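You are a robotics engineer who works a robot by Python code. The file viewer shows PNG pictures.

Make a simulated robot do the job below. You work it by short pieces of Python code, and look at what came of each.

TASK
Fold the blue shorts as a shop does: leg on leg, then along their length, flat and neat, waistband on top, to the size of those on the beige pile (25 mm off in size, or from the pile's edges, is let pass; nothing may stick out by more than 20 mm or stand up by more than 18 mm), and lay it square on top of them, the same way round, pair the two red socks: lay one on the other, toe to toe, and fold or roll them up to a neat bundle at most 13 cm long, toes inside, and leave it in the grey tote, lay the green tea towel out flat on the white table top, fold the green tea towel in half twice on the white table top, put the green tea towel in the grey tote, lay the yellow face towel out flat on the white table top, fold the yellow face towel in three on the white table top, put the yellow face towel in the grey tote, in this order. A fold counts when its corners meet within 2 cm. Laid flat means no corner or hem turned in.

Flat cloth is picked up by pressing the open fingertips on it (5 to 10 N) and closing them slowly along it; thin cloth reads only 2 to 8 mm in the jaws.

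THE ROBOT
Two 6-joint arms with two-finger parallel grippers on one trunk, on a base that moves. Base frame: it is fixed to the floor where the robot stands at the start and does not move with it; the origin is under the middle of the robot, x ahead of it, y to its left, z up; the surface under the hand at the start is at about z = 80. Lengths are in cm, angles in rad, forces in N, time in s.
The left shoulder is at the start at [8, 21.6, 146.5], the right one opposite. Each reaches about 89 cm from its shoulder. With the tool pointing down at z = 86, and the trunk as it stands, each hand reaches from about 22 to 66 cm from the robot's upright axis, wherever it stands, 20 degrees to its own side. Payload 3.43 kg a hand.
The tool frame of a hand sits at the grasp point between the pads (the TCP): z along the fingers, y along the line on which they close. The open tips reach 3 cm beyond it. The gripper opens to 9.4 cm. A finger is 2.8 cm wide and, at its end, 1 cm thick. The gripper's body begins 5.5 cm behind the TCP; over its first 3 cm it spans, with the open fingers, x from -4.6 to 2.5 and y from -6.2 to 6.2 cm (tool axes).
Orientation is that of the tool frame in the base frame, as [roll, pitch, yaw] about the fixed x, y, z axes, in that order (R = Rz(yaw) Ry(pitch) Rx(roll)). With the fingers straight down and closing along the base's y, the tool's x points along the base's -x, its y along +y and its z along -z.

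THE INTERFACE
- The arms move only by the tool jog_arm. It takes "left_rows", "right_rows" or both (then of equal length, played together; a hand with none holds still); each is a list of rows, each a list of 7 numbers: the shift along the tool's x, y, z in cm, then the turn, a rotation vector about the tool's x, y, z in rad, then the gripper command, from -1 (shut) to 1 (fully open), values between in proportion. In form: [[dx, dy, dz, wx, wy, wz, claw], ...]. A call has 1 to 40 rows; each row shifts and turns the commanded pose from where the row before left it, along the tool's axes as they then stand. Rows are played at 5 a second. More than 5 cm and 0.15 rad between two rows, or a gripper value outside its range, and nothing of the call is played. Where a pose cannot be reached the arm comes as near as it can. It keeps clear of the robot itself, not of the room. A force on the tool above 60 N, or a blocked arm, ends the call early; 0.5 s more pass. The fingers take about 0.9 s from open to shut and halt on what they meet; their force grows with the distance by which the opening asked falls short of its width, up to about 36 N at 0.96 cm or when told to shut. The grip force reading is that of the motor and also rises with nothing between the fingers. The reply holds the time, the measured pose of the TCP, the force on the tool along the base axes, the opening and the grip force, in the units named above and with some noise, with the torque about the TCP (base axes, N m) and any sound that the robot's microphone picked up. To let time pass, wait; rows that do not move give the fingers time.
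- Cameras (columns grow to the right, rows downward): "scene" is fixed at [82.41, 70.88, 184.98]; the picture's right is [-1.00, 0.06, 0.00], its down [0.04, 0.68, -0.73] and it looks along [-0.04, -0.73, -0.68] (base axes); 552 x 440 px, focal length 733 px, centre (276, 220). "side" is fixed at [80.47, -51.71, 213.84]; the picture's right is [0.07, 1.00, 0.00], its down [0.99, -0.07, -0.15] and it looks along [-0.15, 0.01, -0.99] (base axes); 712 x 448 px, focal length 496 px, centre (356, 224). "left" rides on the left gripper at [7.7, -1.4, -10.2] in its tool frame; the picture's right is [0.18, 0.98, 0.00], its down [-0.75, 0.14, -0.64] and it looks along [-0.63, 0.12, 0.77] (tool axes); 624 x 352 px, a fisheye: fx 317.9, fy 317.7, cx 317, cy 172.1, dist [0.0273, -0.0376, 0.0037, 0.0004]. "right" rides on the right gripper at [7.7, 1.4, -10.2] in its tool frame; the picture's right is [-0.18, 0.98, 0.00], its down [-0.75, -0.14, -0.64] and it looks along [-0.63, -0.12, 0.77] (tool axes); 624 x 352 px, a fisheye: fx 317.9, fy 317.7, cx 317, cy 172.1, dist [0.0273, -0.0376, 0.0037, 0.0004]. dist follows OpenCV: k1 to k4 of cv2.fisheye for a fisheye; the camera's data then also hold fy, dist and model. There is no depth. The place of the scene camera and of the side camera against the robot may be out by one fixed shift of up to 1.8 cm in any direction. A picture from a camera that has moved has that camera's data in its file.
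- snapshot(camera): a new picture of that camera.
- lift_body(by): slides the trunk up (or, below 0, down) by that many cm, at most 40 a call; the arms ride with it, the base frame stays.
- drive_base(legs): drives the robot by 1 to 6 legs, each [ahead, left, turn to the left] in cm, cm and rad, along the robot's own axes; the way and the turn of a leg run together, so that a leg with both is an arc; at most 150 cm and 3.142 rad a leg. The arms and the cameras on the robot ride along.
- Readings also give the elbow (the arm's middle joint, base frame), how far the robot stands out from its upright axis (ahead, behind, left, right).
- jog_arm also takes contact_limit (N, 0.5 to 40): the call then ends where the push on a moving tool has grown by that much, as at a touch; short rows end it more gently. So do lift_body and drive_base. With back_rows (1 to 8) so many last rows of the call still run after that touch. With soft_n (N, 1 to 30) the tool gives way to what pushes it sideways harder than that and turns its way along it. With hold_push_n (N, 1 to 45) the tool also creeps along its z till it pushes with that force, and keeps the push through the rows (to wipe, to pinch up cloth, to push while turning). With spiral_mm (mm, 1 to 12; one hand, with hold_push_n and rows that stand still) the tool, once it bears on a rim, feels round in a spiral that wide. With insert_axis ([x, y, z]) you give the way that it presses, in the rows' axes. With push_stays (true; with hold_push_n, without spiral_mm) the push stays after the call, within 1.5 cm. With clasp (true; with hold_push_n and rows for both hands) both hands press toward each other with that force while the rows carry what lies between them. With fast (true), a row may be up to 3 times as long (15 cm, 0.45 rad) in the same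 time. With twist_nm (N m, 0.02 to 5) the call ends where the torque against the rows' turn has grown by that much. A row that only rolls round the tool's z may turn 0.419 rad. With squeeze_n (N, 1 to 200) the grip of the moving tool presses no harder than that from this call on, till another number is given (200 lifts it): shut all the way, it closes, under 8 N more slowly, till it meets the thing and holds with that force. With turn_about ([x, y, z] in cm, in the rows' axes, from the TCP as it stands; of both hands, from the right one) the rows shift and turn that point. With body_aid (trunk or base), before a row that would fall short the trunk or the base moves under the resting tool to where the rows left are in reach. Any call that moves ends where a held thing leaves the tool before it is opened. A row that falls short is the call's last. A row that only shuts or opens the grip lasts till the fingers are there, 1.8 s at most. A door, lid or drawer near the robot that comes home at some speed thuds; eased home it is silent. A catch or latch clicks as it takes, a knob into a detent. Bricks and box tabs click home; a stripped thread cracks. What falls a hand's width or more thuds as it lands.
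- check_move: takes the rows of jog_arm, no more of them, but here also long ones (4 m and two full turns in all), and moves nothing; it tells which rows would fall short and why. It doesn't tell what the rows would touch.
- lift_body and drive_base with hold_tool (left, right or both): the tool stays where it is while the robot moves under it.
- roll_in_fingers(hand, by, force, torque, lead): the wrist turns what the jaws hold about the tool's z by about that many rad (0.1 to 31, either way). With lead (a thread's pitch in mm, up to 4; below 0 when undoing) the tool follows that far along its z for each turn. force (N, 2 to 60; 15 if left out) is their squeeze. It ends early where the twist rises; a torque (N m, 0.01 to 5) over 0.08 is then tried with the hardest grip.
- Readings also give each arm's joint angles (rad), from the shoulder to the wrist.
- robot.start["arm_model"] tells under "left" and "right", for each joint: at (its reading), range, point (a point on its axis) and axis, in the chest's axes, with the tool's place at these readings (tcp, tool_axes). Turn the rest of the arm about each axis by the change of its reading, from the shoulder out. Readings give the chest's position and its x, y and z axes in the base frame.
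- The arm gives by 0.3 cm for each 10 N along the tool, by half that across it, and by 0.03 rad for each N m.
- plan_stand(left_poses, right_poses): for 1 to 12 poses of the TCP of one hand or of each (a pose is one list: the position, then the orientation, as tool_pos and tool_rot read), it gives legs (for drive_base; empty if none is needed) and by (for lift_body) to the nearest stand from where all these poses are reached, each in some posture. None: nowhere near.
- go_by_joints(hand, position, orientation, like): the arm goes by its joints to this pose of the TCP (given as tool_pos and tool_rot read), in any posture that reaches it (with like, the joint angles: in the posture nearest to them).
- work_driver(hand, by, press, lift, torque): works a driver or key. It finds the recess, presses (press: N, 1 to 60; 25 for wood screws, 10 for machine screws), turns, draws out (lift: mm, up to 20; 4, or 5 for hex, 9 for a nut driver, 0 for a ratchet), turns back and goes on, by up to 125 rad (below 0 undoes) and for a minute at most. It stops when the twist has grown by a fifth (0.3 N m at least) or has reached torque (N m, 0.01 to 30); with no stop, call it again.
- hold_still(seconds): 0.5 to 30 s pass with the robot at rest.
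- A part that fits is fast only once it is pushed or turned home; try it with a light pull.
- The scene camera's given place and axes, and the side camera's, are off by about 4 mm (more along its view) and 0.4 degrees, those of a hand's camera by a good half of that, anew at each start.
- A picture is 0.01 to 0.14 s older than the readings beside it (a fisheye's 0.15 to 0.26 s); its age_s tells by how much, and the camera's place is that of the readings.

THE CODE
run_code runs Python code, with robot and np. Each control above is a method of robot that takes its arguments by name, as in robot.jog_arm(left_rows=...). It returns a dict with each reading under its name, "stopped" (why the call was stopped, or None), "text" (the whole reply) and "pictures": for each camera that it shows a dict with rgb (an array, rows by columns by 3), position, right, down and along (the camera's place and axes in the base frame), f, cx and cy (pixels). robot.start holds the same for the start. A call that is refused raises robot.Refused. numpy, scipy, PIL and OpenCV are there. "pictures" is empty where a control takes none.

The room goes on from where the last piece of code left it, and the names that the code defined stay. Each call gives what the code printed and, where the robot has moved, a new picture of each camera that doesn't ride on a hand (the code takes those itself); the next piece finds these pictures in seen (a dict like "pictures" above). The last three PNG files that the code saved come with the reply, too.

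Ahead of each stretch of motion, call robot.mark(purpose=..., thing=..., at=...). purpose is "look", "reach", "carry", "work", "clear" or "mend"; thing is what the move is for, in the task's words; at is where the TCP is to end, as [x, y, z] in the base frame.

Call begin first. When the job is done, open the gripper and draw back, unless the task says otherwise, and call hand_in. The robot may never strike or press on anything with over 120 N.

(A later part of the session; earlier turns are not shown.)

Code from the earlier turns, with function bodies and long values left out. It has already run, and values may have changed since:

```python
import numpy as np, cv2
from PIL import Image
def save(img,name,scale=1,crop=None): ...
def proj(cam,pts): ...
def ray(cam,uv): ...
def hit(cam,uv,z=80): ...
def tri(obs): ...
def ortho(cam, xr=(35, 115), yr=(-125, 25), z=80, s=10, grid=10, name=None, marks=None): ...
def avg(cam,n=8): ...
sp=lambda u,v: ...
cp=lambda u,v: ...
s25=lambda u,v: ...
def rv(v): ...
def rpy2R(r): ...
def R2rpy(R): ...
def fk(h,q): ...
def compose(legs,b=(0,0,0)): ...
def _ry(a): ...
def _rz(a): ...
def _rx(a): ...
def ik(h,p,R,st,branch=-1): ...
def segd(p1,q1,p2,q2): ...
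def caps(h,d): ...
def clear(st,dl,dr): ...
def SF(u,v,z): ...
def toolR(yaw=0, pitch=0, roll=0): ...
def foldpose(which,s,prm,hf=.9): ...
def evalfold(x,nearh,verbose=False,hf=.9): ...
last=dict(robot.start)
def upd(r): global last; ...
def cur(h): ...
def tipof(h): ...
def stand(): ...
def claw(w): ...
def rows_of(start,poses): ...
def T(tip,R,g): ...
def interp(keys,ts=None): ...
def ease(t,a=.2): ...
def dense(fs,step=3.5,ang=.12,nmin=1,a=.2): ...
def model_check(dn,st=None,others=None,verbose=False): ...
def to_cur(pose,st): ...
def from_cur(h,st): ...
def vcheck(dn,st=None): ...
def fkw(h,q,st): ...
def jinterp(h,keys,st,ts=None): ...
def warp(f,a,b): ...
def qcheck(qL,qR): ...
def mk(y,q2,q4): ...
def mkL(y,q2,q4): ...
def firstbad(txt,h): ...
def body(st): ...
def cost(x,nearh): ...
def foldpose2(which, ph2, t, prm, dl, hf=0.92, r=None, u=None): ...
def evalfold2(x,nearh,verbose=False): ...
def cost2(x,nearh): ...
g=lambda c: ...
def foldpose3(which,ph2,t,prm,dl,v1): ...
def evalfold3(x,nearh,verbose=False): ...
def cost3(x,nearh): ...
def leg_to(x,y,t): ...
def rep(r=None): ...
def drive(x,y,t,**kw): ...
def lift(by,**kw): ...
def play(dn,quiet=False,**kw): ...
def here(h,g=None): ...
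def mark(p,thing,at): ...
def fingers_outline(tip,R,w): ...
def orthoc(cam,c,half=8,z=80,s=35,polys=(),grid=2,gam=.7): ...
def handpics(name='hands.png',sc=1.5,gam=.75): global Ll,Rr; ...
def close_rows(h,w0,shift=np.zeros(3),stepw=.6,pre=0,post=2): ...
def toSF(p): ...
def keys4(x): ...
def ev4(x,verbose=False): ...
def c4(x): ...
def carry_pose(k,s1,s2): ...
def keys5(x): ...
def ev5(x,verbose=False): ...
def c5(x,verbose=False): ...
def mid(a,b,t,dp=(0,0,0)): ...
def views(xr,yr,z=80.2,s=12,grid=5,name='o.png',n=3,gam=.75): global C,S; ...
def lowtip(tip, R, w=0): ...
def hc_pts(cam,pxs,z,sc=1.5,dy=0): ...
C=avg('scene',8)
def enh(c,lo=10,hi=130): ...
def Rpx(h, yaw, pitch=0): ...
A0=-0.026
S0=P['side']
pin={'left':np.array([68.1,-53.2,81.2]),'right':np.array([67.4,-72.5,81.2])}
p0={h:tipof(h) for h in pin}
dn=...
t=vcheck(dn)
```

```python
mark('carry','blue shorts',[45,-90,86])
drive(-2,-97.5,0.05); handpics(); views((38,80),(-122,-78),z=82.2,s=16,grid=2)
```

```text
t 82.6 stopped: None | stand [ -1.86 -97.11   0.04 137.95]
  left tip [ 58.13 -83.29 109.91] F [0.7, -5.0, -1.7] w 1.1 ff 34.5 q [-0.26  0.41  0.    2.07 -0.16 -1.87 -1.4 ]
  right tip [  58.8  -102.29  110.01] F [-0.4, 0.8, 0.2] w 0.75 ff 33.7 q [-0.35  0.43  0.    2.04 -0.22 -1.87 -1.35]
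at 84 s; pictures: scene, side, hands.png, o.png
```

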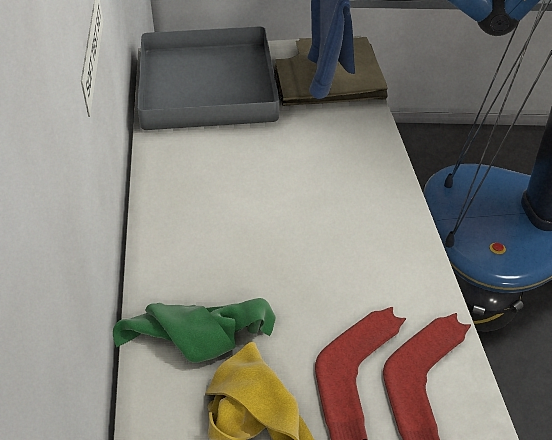

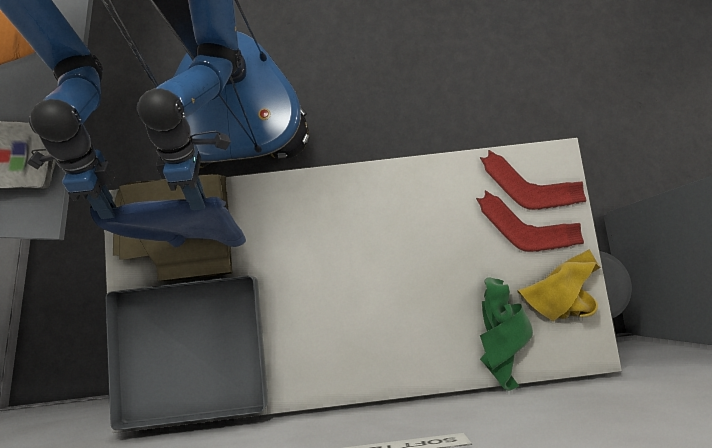

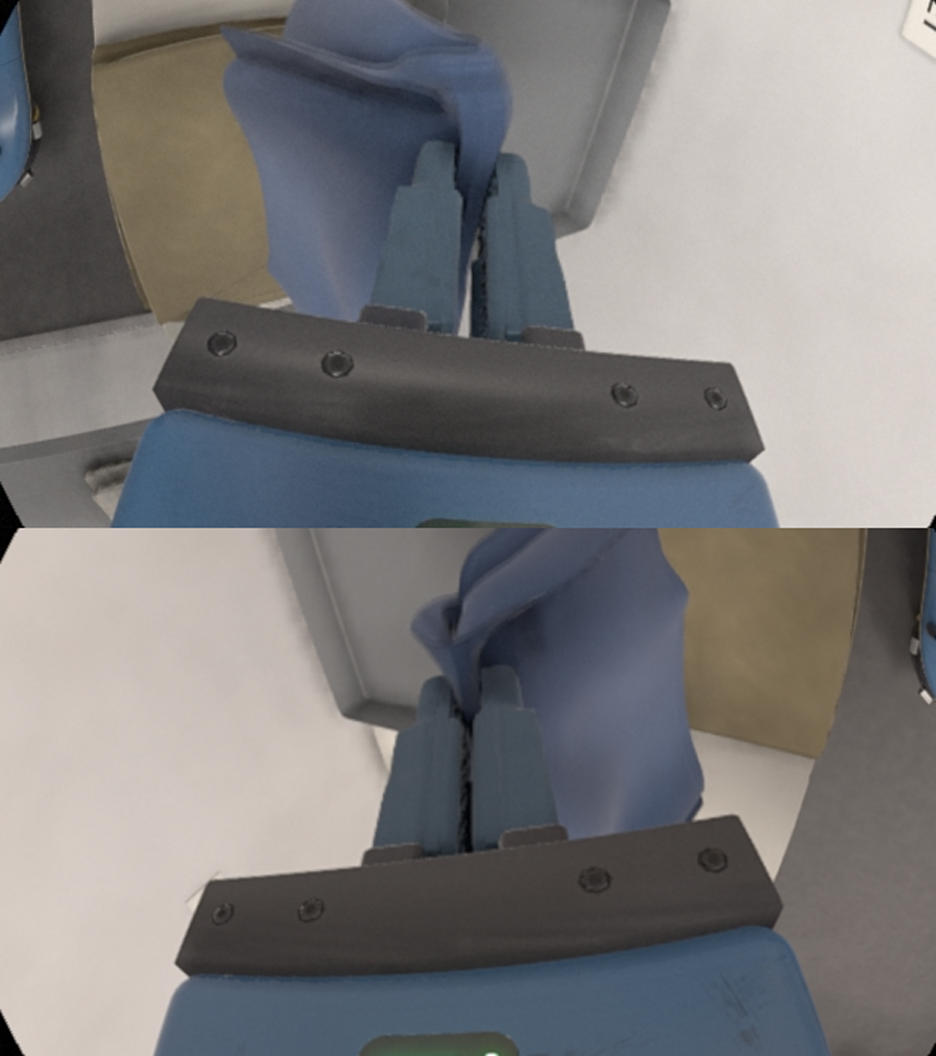

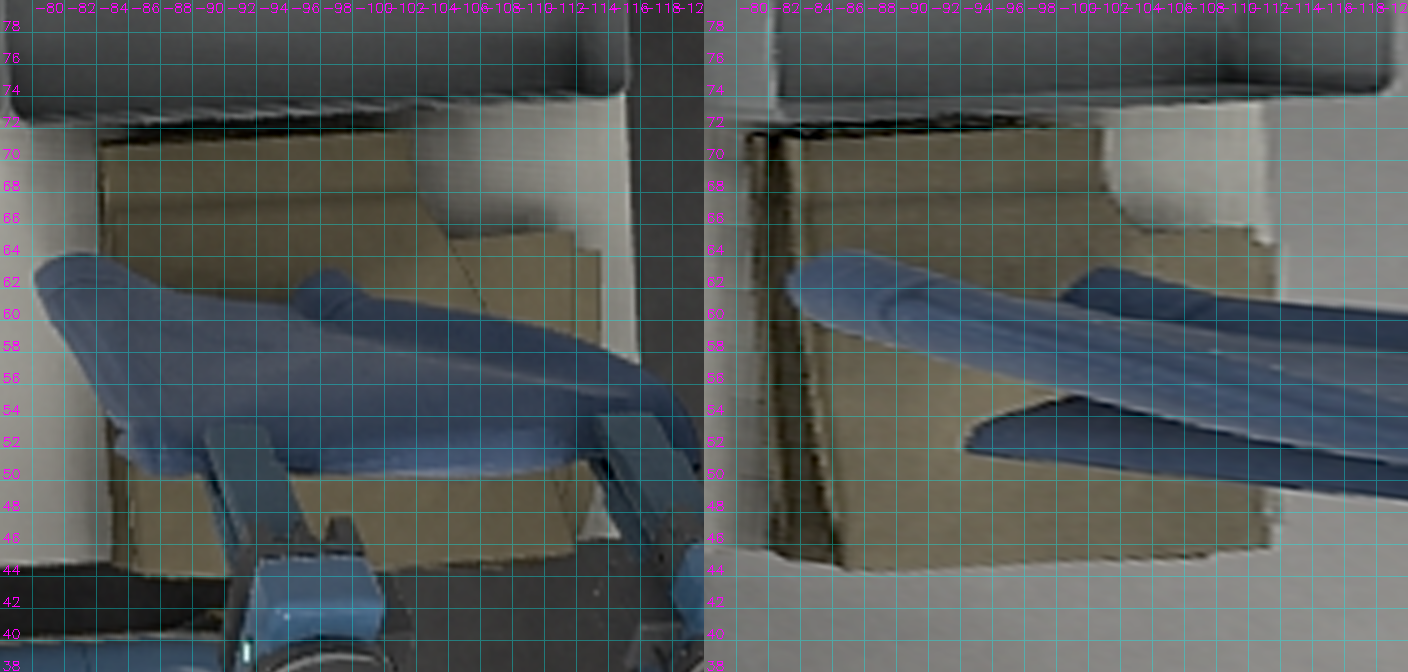

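```python
Ll=avg('left',2); Rr=avg('right',2)
for z in (81,82.2): print(z,'L',hc_pts(Ll,[(93,62),(97,46),(160,323),(222,35),(112,200)],z),'R',hc_pts(Rr,[(816,757),(692,730),(857,600)],z,dy=528))
a=ortho(Ll,(38,66),(-122,-80),82.2,20,2); b=ortho(Rr,(38,66),(-122,-80),82.2,20,2)
c=ortho(S0,(38,76),(-122,-80),82.0,20,2)
Image.fromarray(np.hstack([np.vstack([a,b]),np.vstack([c,np.zeros((360,840,3),np.uint8)])])).save('o.png'); print(last['clock'])
```

```text
81 L [array([ 44.2 , -86.46,  81.  ]), array([ 44.61, -85.26,  81.  ]), array([  45.48, -114.73,   81.  ]), array([ 54.89, -85.88,  81.  ]), array([ 44.07, -98.85,  81.  ])] R [array([ 44.78, -84.89,  81.  ]), array([ 57.17, -83.85,  81.  ]), array([  44.61, -100.03,   81.  ])]
82.2 L [array([ 44.34, -86.15,  82.2 ]), array([ 44.74, -84.98,  82.2 ]), array([  45.58, -113.55,   82.2 ]), array([ 54.7 , -85.58,  82.2 ]), array([ 44.22, -98.16,  82.2 ])] R [array([ 44.94, -85.68,  82.2 ]), array([ 56.96, -84.67,  82.2 ]), array([  44.78, -100.35,   82.2 ])]
82.6
at 84 s; pictures: o.png
```

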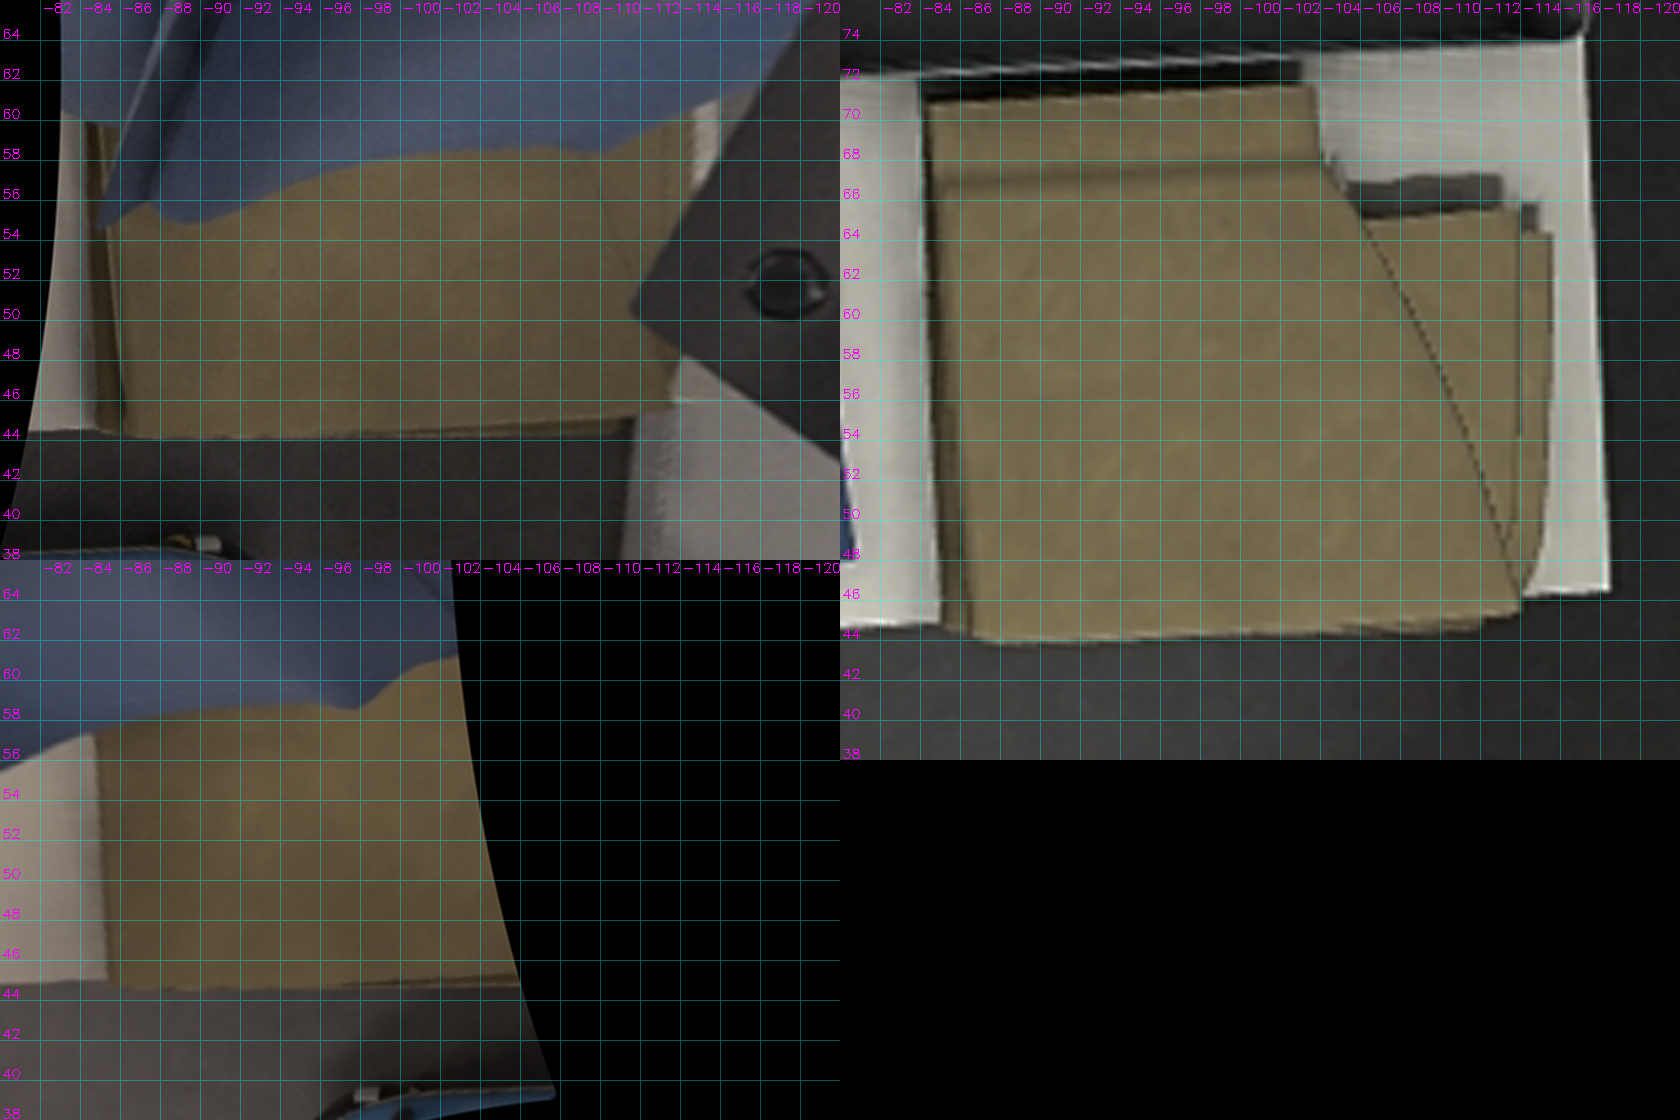

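```python
A1=0.055; U1=np.array([np.cos(A1),np.sin(A1),0]); V1=np.array([-np.sin(A1),np.cos(A1),0])
def lay(x,z,pit,g_=-1,dy=0):
    l=np.array([47.0,-90.0+dy,0])+U1*(x-47)+[0,0,z]
    return {'left':T(l,Rpx('left',A1,pit),g_),'right':T(l-19.05*V1,Rpx('right',A1,pit),g_)}
def through(keys,**kw): return dense({h:interp([here(h)]+[k[h] for k in keys]) for h in keys[0]},**kw)
dn=through([lay(68,112.5,.7),lay(75,112,.7),lay(74.5,106,.7),lay(71.5,103,.72)],step=2.0); print(len(dn['left']),model_check(dn)); t=vcheck(dn); print(t)
if 'short' not in t:
    play(dn); handpics(); save(g(avg('scene',2)),'c.png',6,(220,0,400,135)); save(g(avg('side',2)),'s.png',5,(70,160,270,340))
```

```text
24 ((np.float64(0.14), 'right', 1, array([-0.33,  0.44,  0.  ,  2.03, -0.21, -1.87, -1.36]), np.float64(-26.1)), (np.float64(9.7), 'Lfa-Rfa', 0))
every row is in reach
t 89.5 stopped: None | stand [ -1.91 -97.32   0.04 137.95]
  left tip [ 71.42 -88.75 103.09] F [-0.5, -1.8, -0.1] w 1.08 ff 34.2 q [-0.32  0.58  0.    1.47 -0.22 -1.36 -1.28]
  right tip [  72.51 -107.72  103.02] F [-0.5, 0.5, 0.9] w 0.75 ff 33.5 q [-0.15  0.53  0.    1.55 -0.09 -1.36 -1.44]
  >> left joints allow a turn about the tool's z of [1.745, -4.189]
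  >> right joints allow a turn about the tool's z of [4.363, -1.571]
  err {'left': array([-0.04, -0.1 ,  0.09]), 'right': array([-0.01, -0.05,  0.01])}
at 89 s; pictures: scene, side, hands.png, c.png, s.png
```

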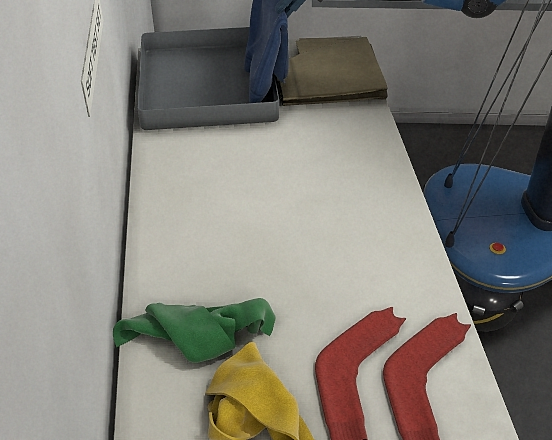

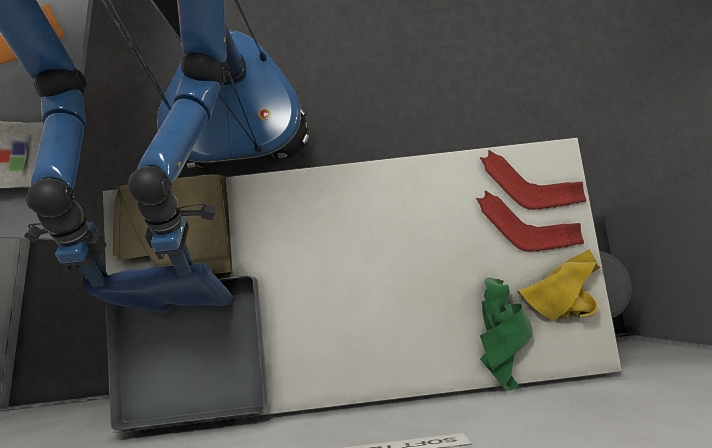

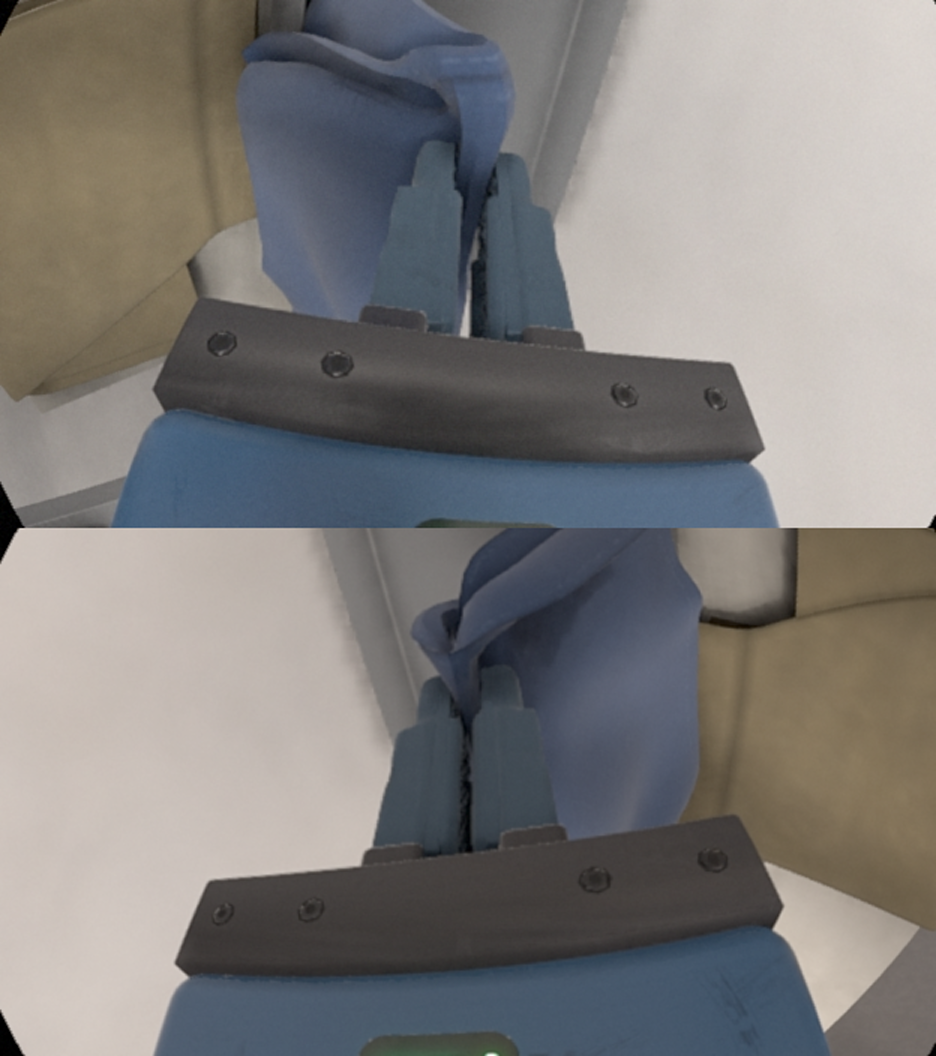

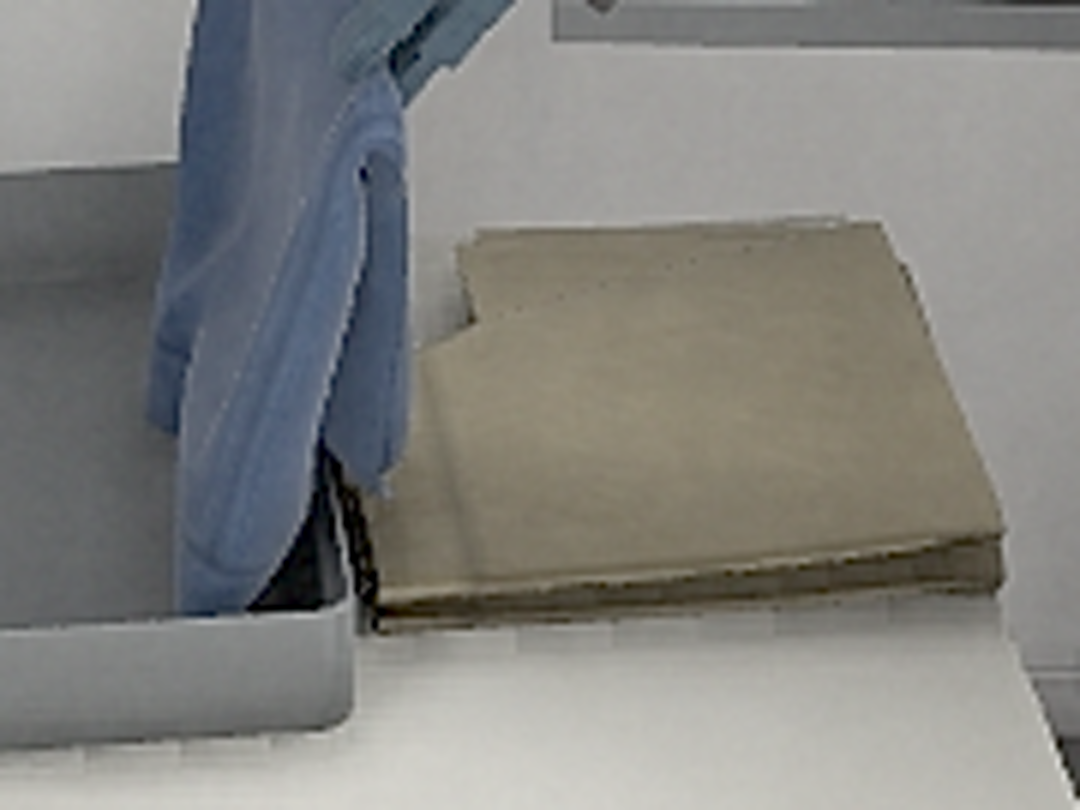

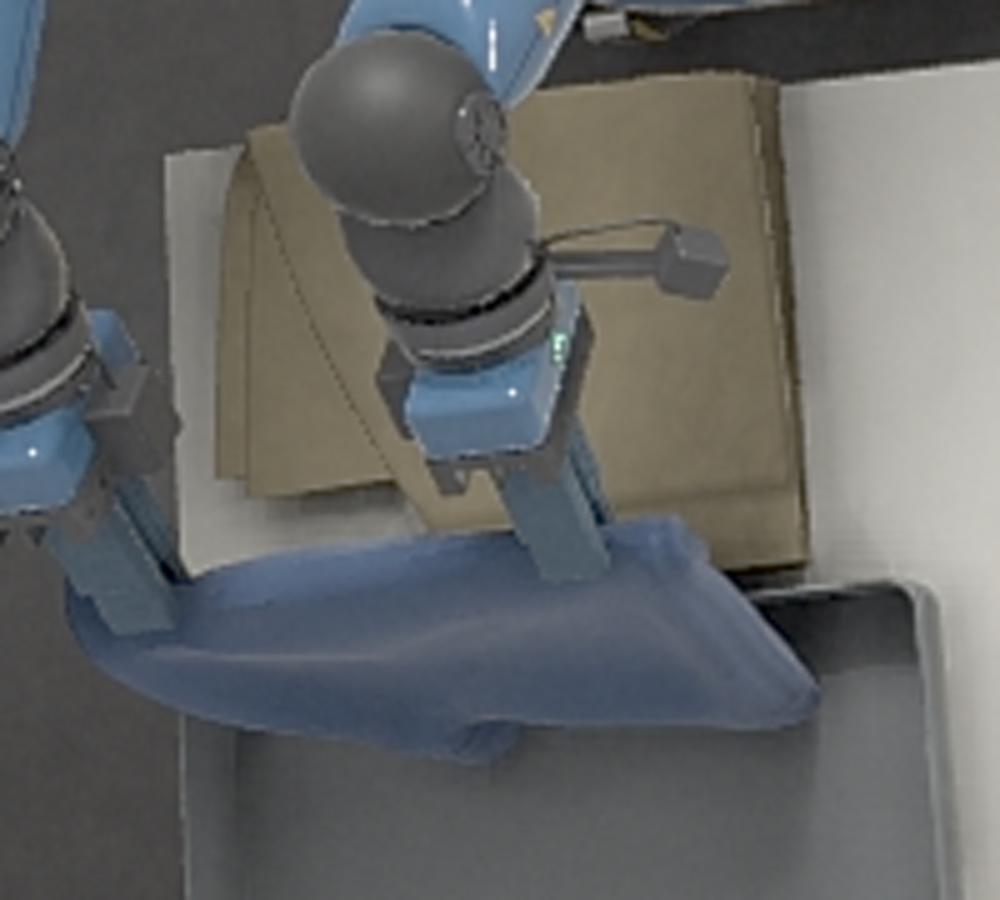

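```python
dn=through([lay(69,101.5,.75),lay(63,99.3,.8),lay(59,96,.88)],step=1.6); print(len(dn['left']),model_check(dn)); t=vcheck(dn); print(t)
if 'short' not in t:
    play(dn); handpics(); save(g(avg('scene',2)),'c.png',6,(220,0,400,135)); save(g(avg('side',2)),'s.png',5,(70,160,270,340))
```

```text
12 ((np.float64(0.53), 'left', 11, array([-0.44,  0.12,  0.  ,  1.84, -0.37, -1.16, -1.12]), np.float64(-21.1)), (np.float64(10.0), 'Relbow-table', 11))
every row is in reach
t 92.4 stopped: None | stand [ -1.9  -97.33   0.04 137.95]
  left tip [ 58.98 -89.39  95.92] F [0.7, -1.3, 1.5] w 1.08 ff 34.1 q [-0.44  0.12  0.    1.84 -0.37 -1.16 -1.12]
  right tip [  60.03 -108.48   96.05] F [0.6, 1.2, 0.7] w 0.73 ff 32.6 q [-0.21  0.05  0.    1.93 -0.17 -1.12 -1.38]
  >> left joints allow a turn about the tool's z of [1.745, -4.014]
  >> right joints allow a turn about the tool's z of [4.363, -1.571]
  err {'left': array([ 0.01, -0.04, -0.07]), 'right': array([ 0.01, -0.12,  0.06])}
at 93 s; pictures: scene, side, hands.png, c.png, s.png
```

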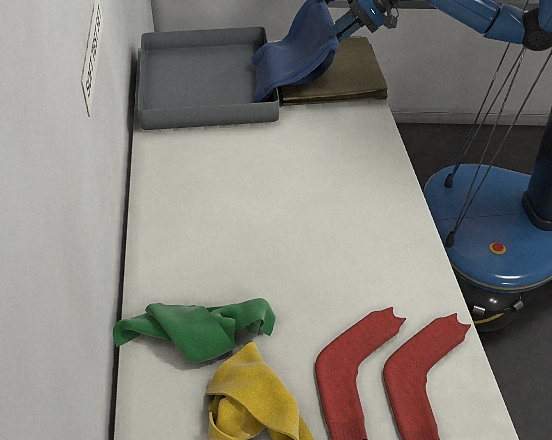

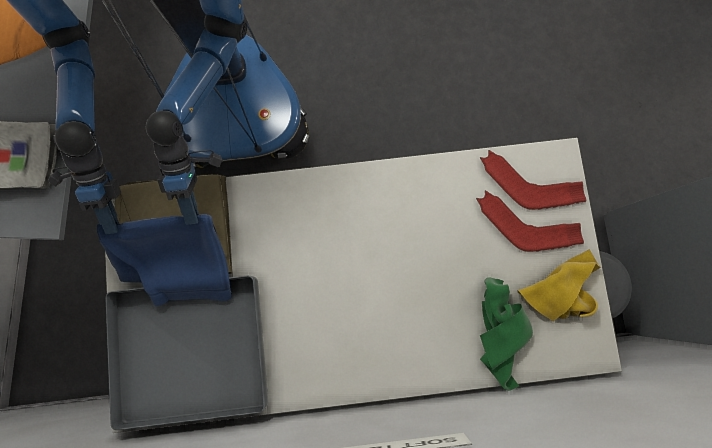

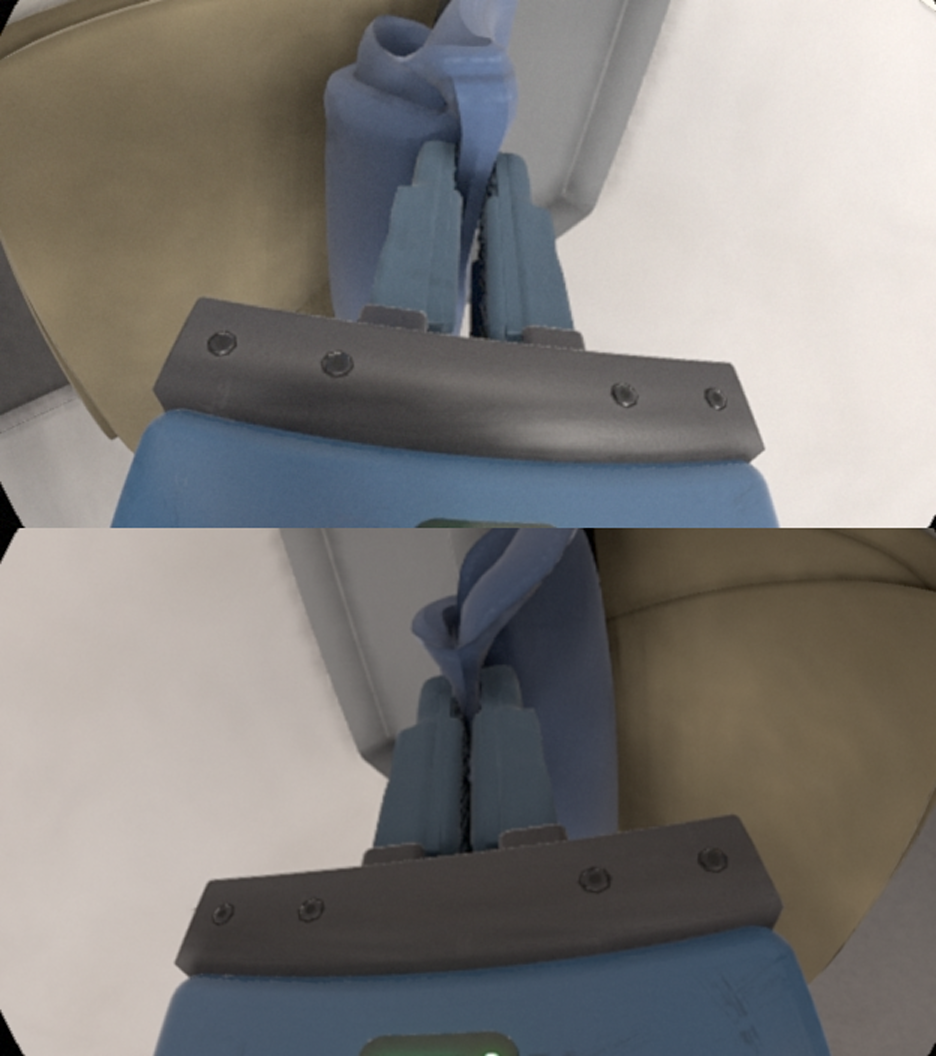

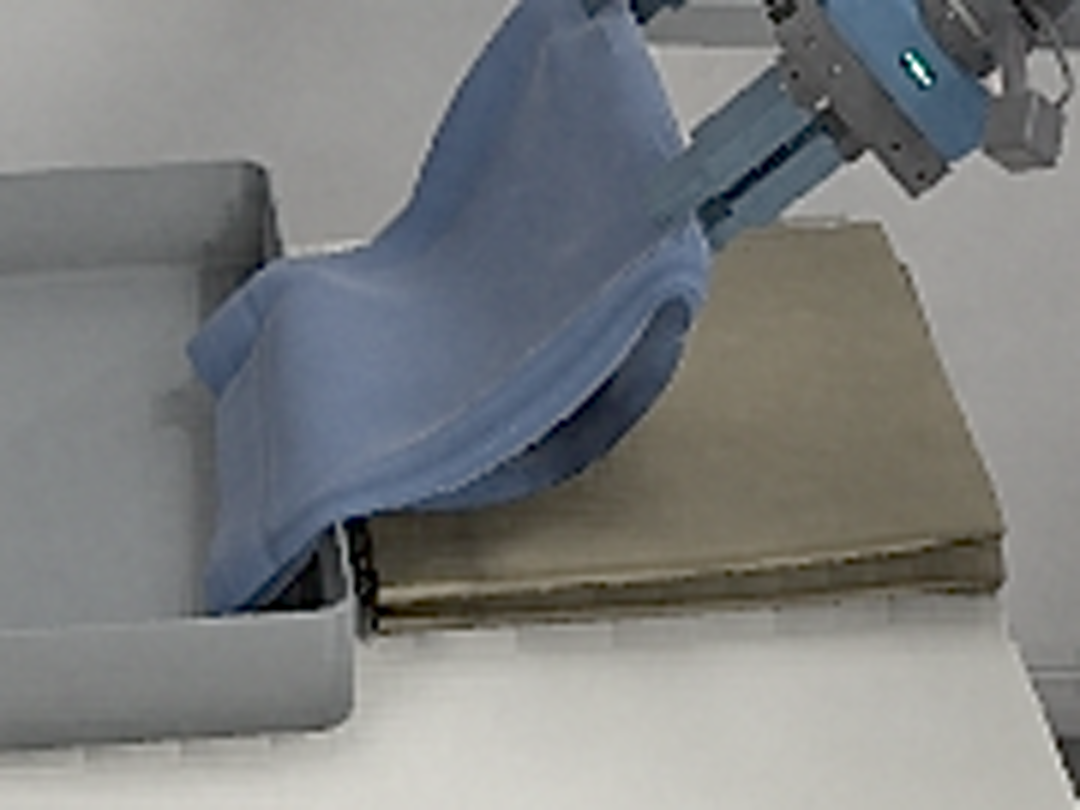

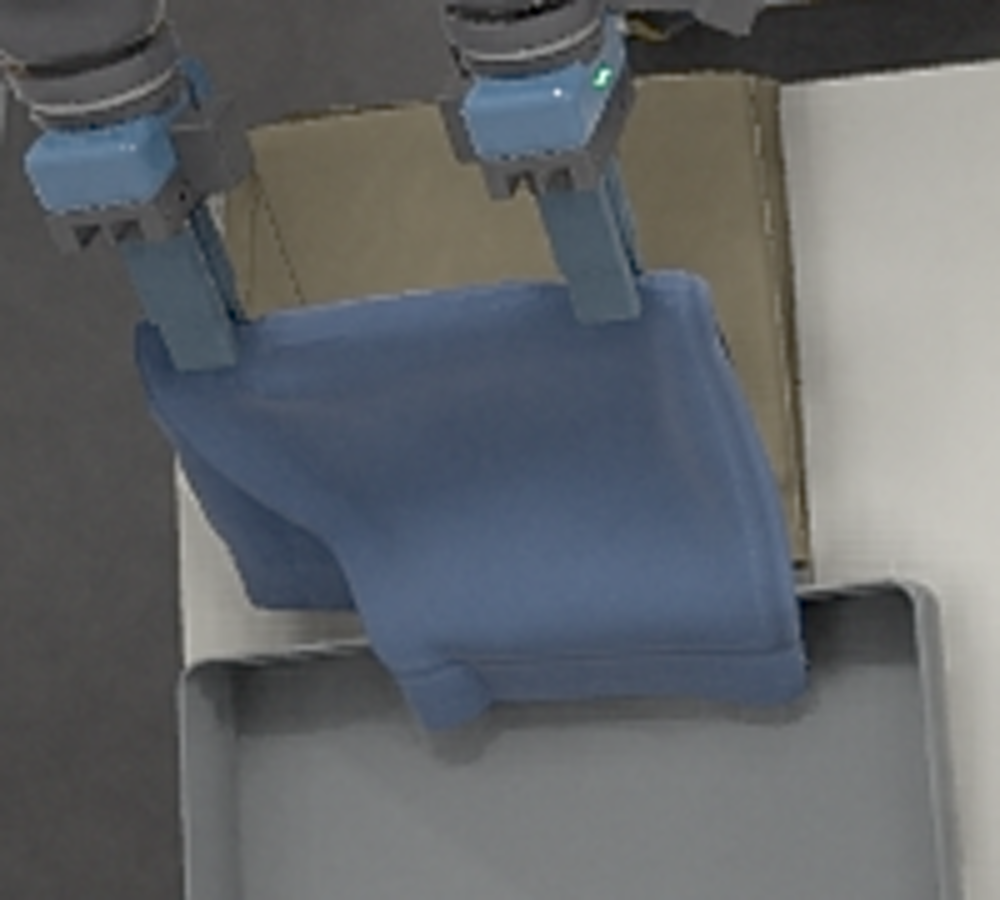

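```python
dn=through([lay(53,89.5,1.02),lay(49.5,85.6,1.12),lay(47.6,84.4,1.15)],step=1.6); print(len(dn['left']),model_check(dn)); t=vcheck(dn); print(t)
if 'short' not in t:
    play(dn); handpics(); views((38,80),(-122,-78),z=83,s=16,grid=2); save(g(C),'c.png',6,(240,0,420,135))
```

```text
14 ((np.float64(0.29), 'left', 13, array([-0.68, -0.23,  0.  ,  1.67, -1.08, -0.73, -0.29]), np.float64(-17.1)), (np.float64(9.1), 'Lfa-col', 13))
every row is in reach
t 96.0 stopped: None | stand [ -1.92 -97.31   0.04 137.95]
  left tip [ 47.69 -89.99  84.5 ] F [3.0, -0.3, 5.7] w 0.99 ff 31.2 q [-0.69 -0.23  0.    1.66 -1.11 -0.73 -0.27]
  right tip [  48.73 -108.88   84.39] F [2.5, -0.8, 2.8] w 0.7 ff 32.3 q [-0.35 -0.35  0.    1.76 -0.86 -0.42 -0.61]
  >> left joints allow a turn about the tool's z of [2.618, -3.142]
  >> right joints allow a turn about the tool's z of [3.665, -2.269]
  err {'left': array([ 0.08, -0.03,  0.06]), 'right': array([ 0.08,  0.11, -0.02])}
at 96 s; pictures: scene, side, hands.png, o.png, c.png
```

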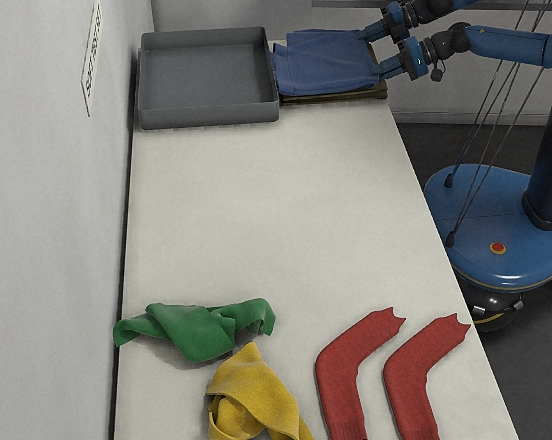

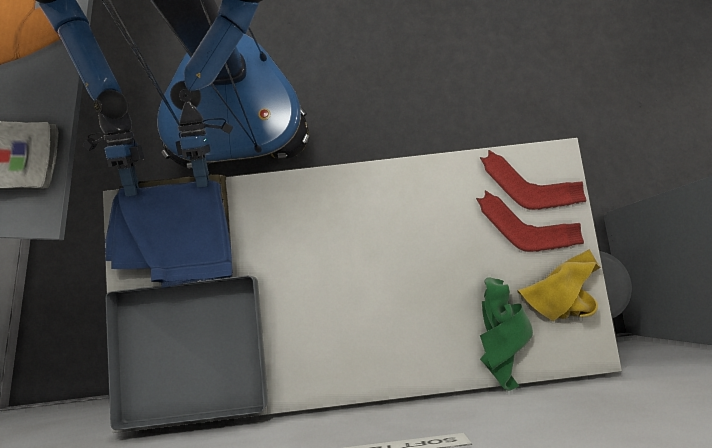

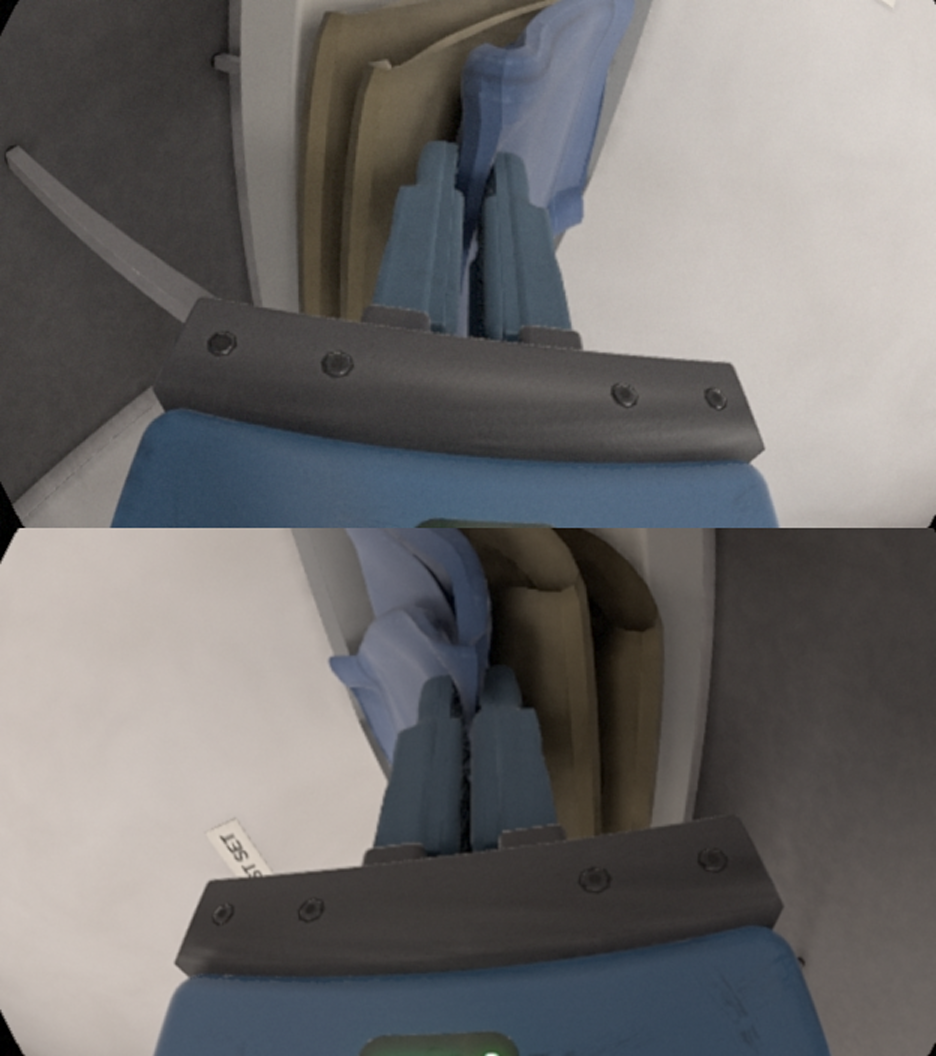

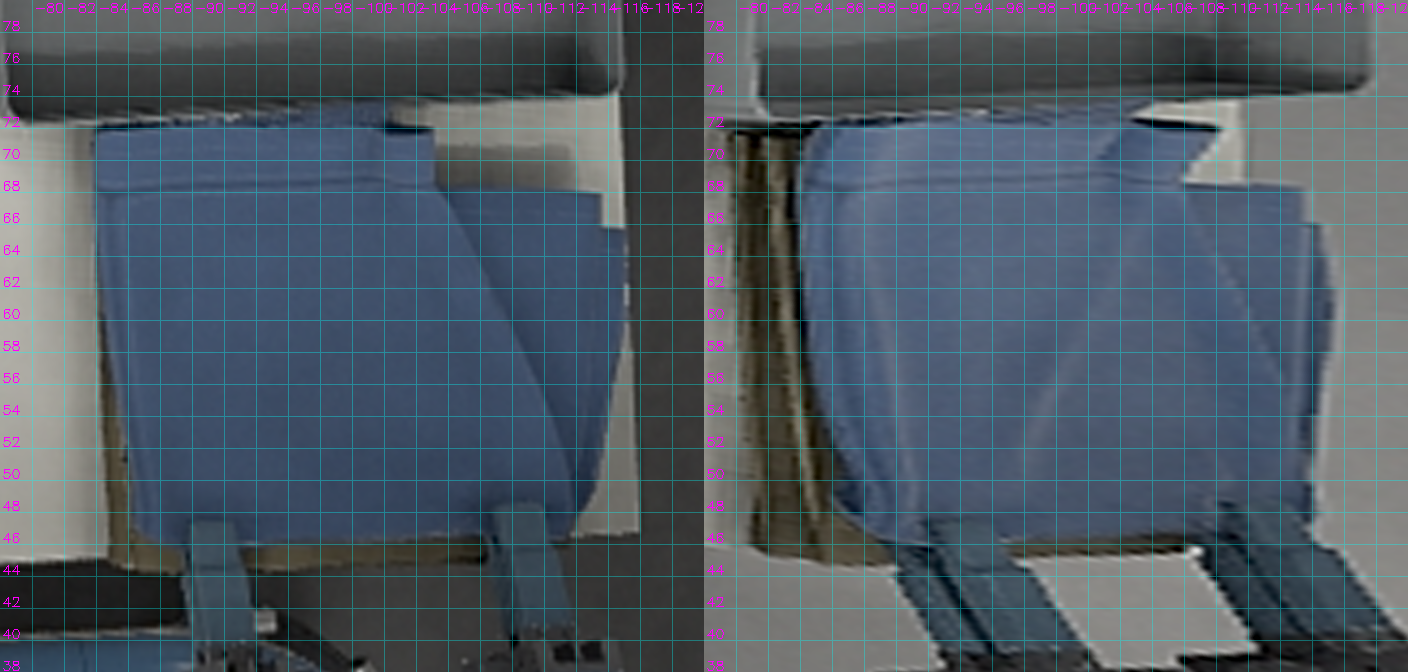

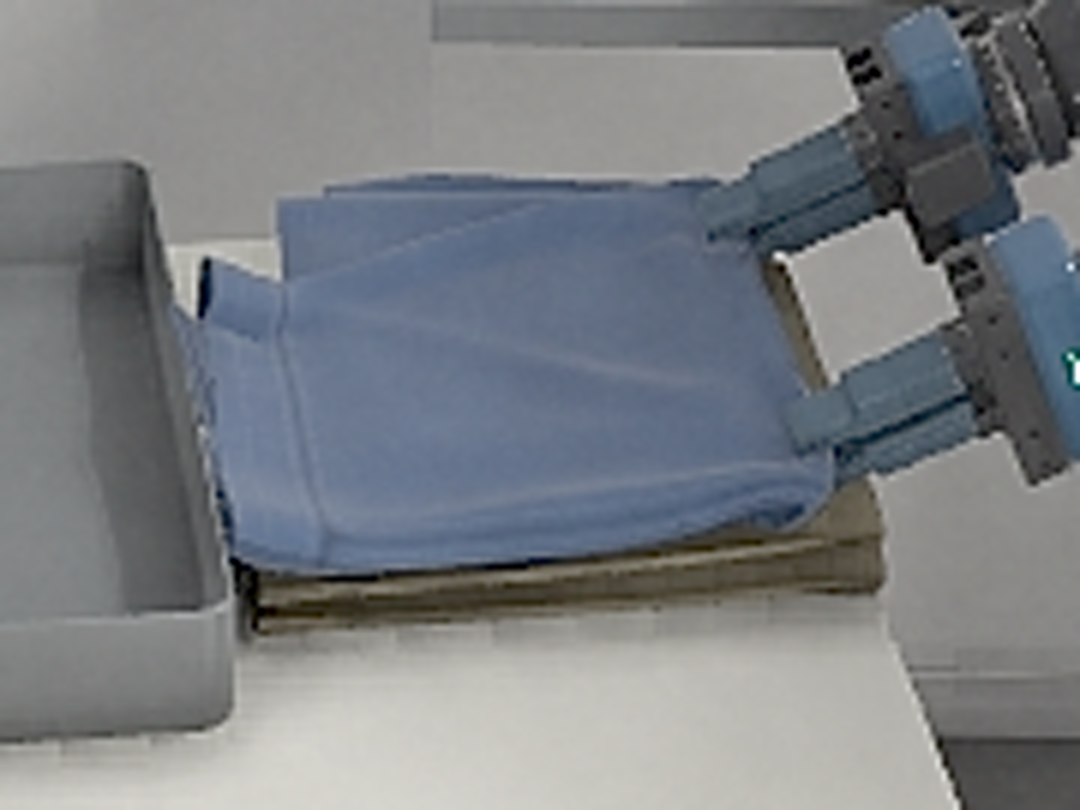

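```python
dn=through([lay(46.3,84.6,1.15)],step=.6)
ks=[lay(46.3,84.6,1.15),lay(46.3,84.9,1.15,claw(1.9)),lay(46.3,85.2,1.15,claw(2.6)),lay(46.3,85.25,1.15,claw(2.6)),lay(46.3,85.25,1.15,claw(2.6)),lay(45.7,85.2,1.15,claw(2.6)),lay(44.7,85.2,1.15,claw(2.6)),lay(43.5,85.3,1.15,claw(2.6)),lay(42.3,85.6,1.15,claw(2.6)),lay(41.5,86.2,1.15,claw(2.6))]
d2={h:[k[h] for k in ks] for h in dn}
print(model_check(d2)); t=vcheck({h:dn[h]+d2[h] for h in dn}); print(t)
if 'short' not in t:
    play(dn); mark('clear','blue shorts',ks[-1]['left'][0]); play(d2); handpics(); views((38,80),(-122,-78),z=83.5,s=16,grid=2); save(g(C),'c.png',6,(240,0,420,135))
```

```text
((np.float64(0.11), 'left', 9, array([-0.86, -0.36,  0.  ,  1.83, -1.11, -0.9 , -0.22]), np.float64(-20.8)), (np.float64(7.9), 'Lfa-col', 9))
every row is in reach
t 97.1 stopped: None | stand [ -1.94 -97.32   0.04 137.95]
  left tip [ 46.3  -90.    84.53] F [1.2, -1.4, 3.5] w 0.99 ff 30.8 q [-0.72 -0.26  0.    1.7  -1.09 -0.76 -0.28]
  right tip [  47.37 -109.09   84.57] F [1.1, -0.2, 1.3] w 0.7 ff 31.8 q [-0.37 -0.38  0.    1.79 -0.88 -0.43 -0.59]
  >> left joints allow a turn about the tool's z of [2.618, -3.316]
  >> right joints allow a turn about the tool's z of [3.491, -2.443]
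  err {'left': array([ 0.  ,  0.04, -0.07]), 'right': array([ 0.02, -0.02, -0.04])}
t 99.7 stopped: None | stand [ -1.96 -97.31   0.04 137.95]
  left tip [ 41.43 -90.23  86.19] F [0.8, 0.5, 2.6] w 2.6 ff 0.1 q [-0.86 -0.36  0.    1.83 -1.11 -0.9  -0.22]
  right tip [  42.48 -109.41   86.22] F [1.4, 0.0, 2.1] w 2.6 ff 0.0 q [-0.47 -0.52  0.    1.92 -0.97 -0.51 -0.46]
  >> left joints allow a turn about the tool's z of [2.793, -3.142]
  >> right joints allow a turn about the tool's z of [3.491, -2.443]
  err {'left': array([-0.07,  0.07, -0.01]), 'right': array([-0.07, -0.09,  0.02])}
at 100 s; pictures: scene, side, hands.png, o.png, c.png
```

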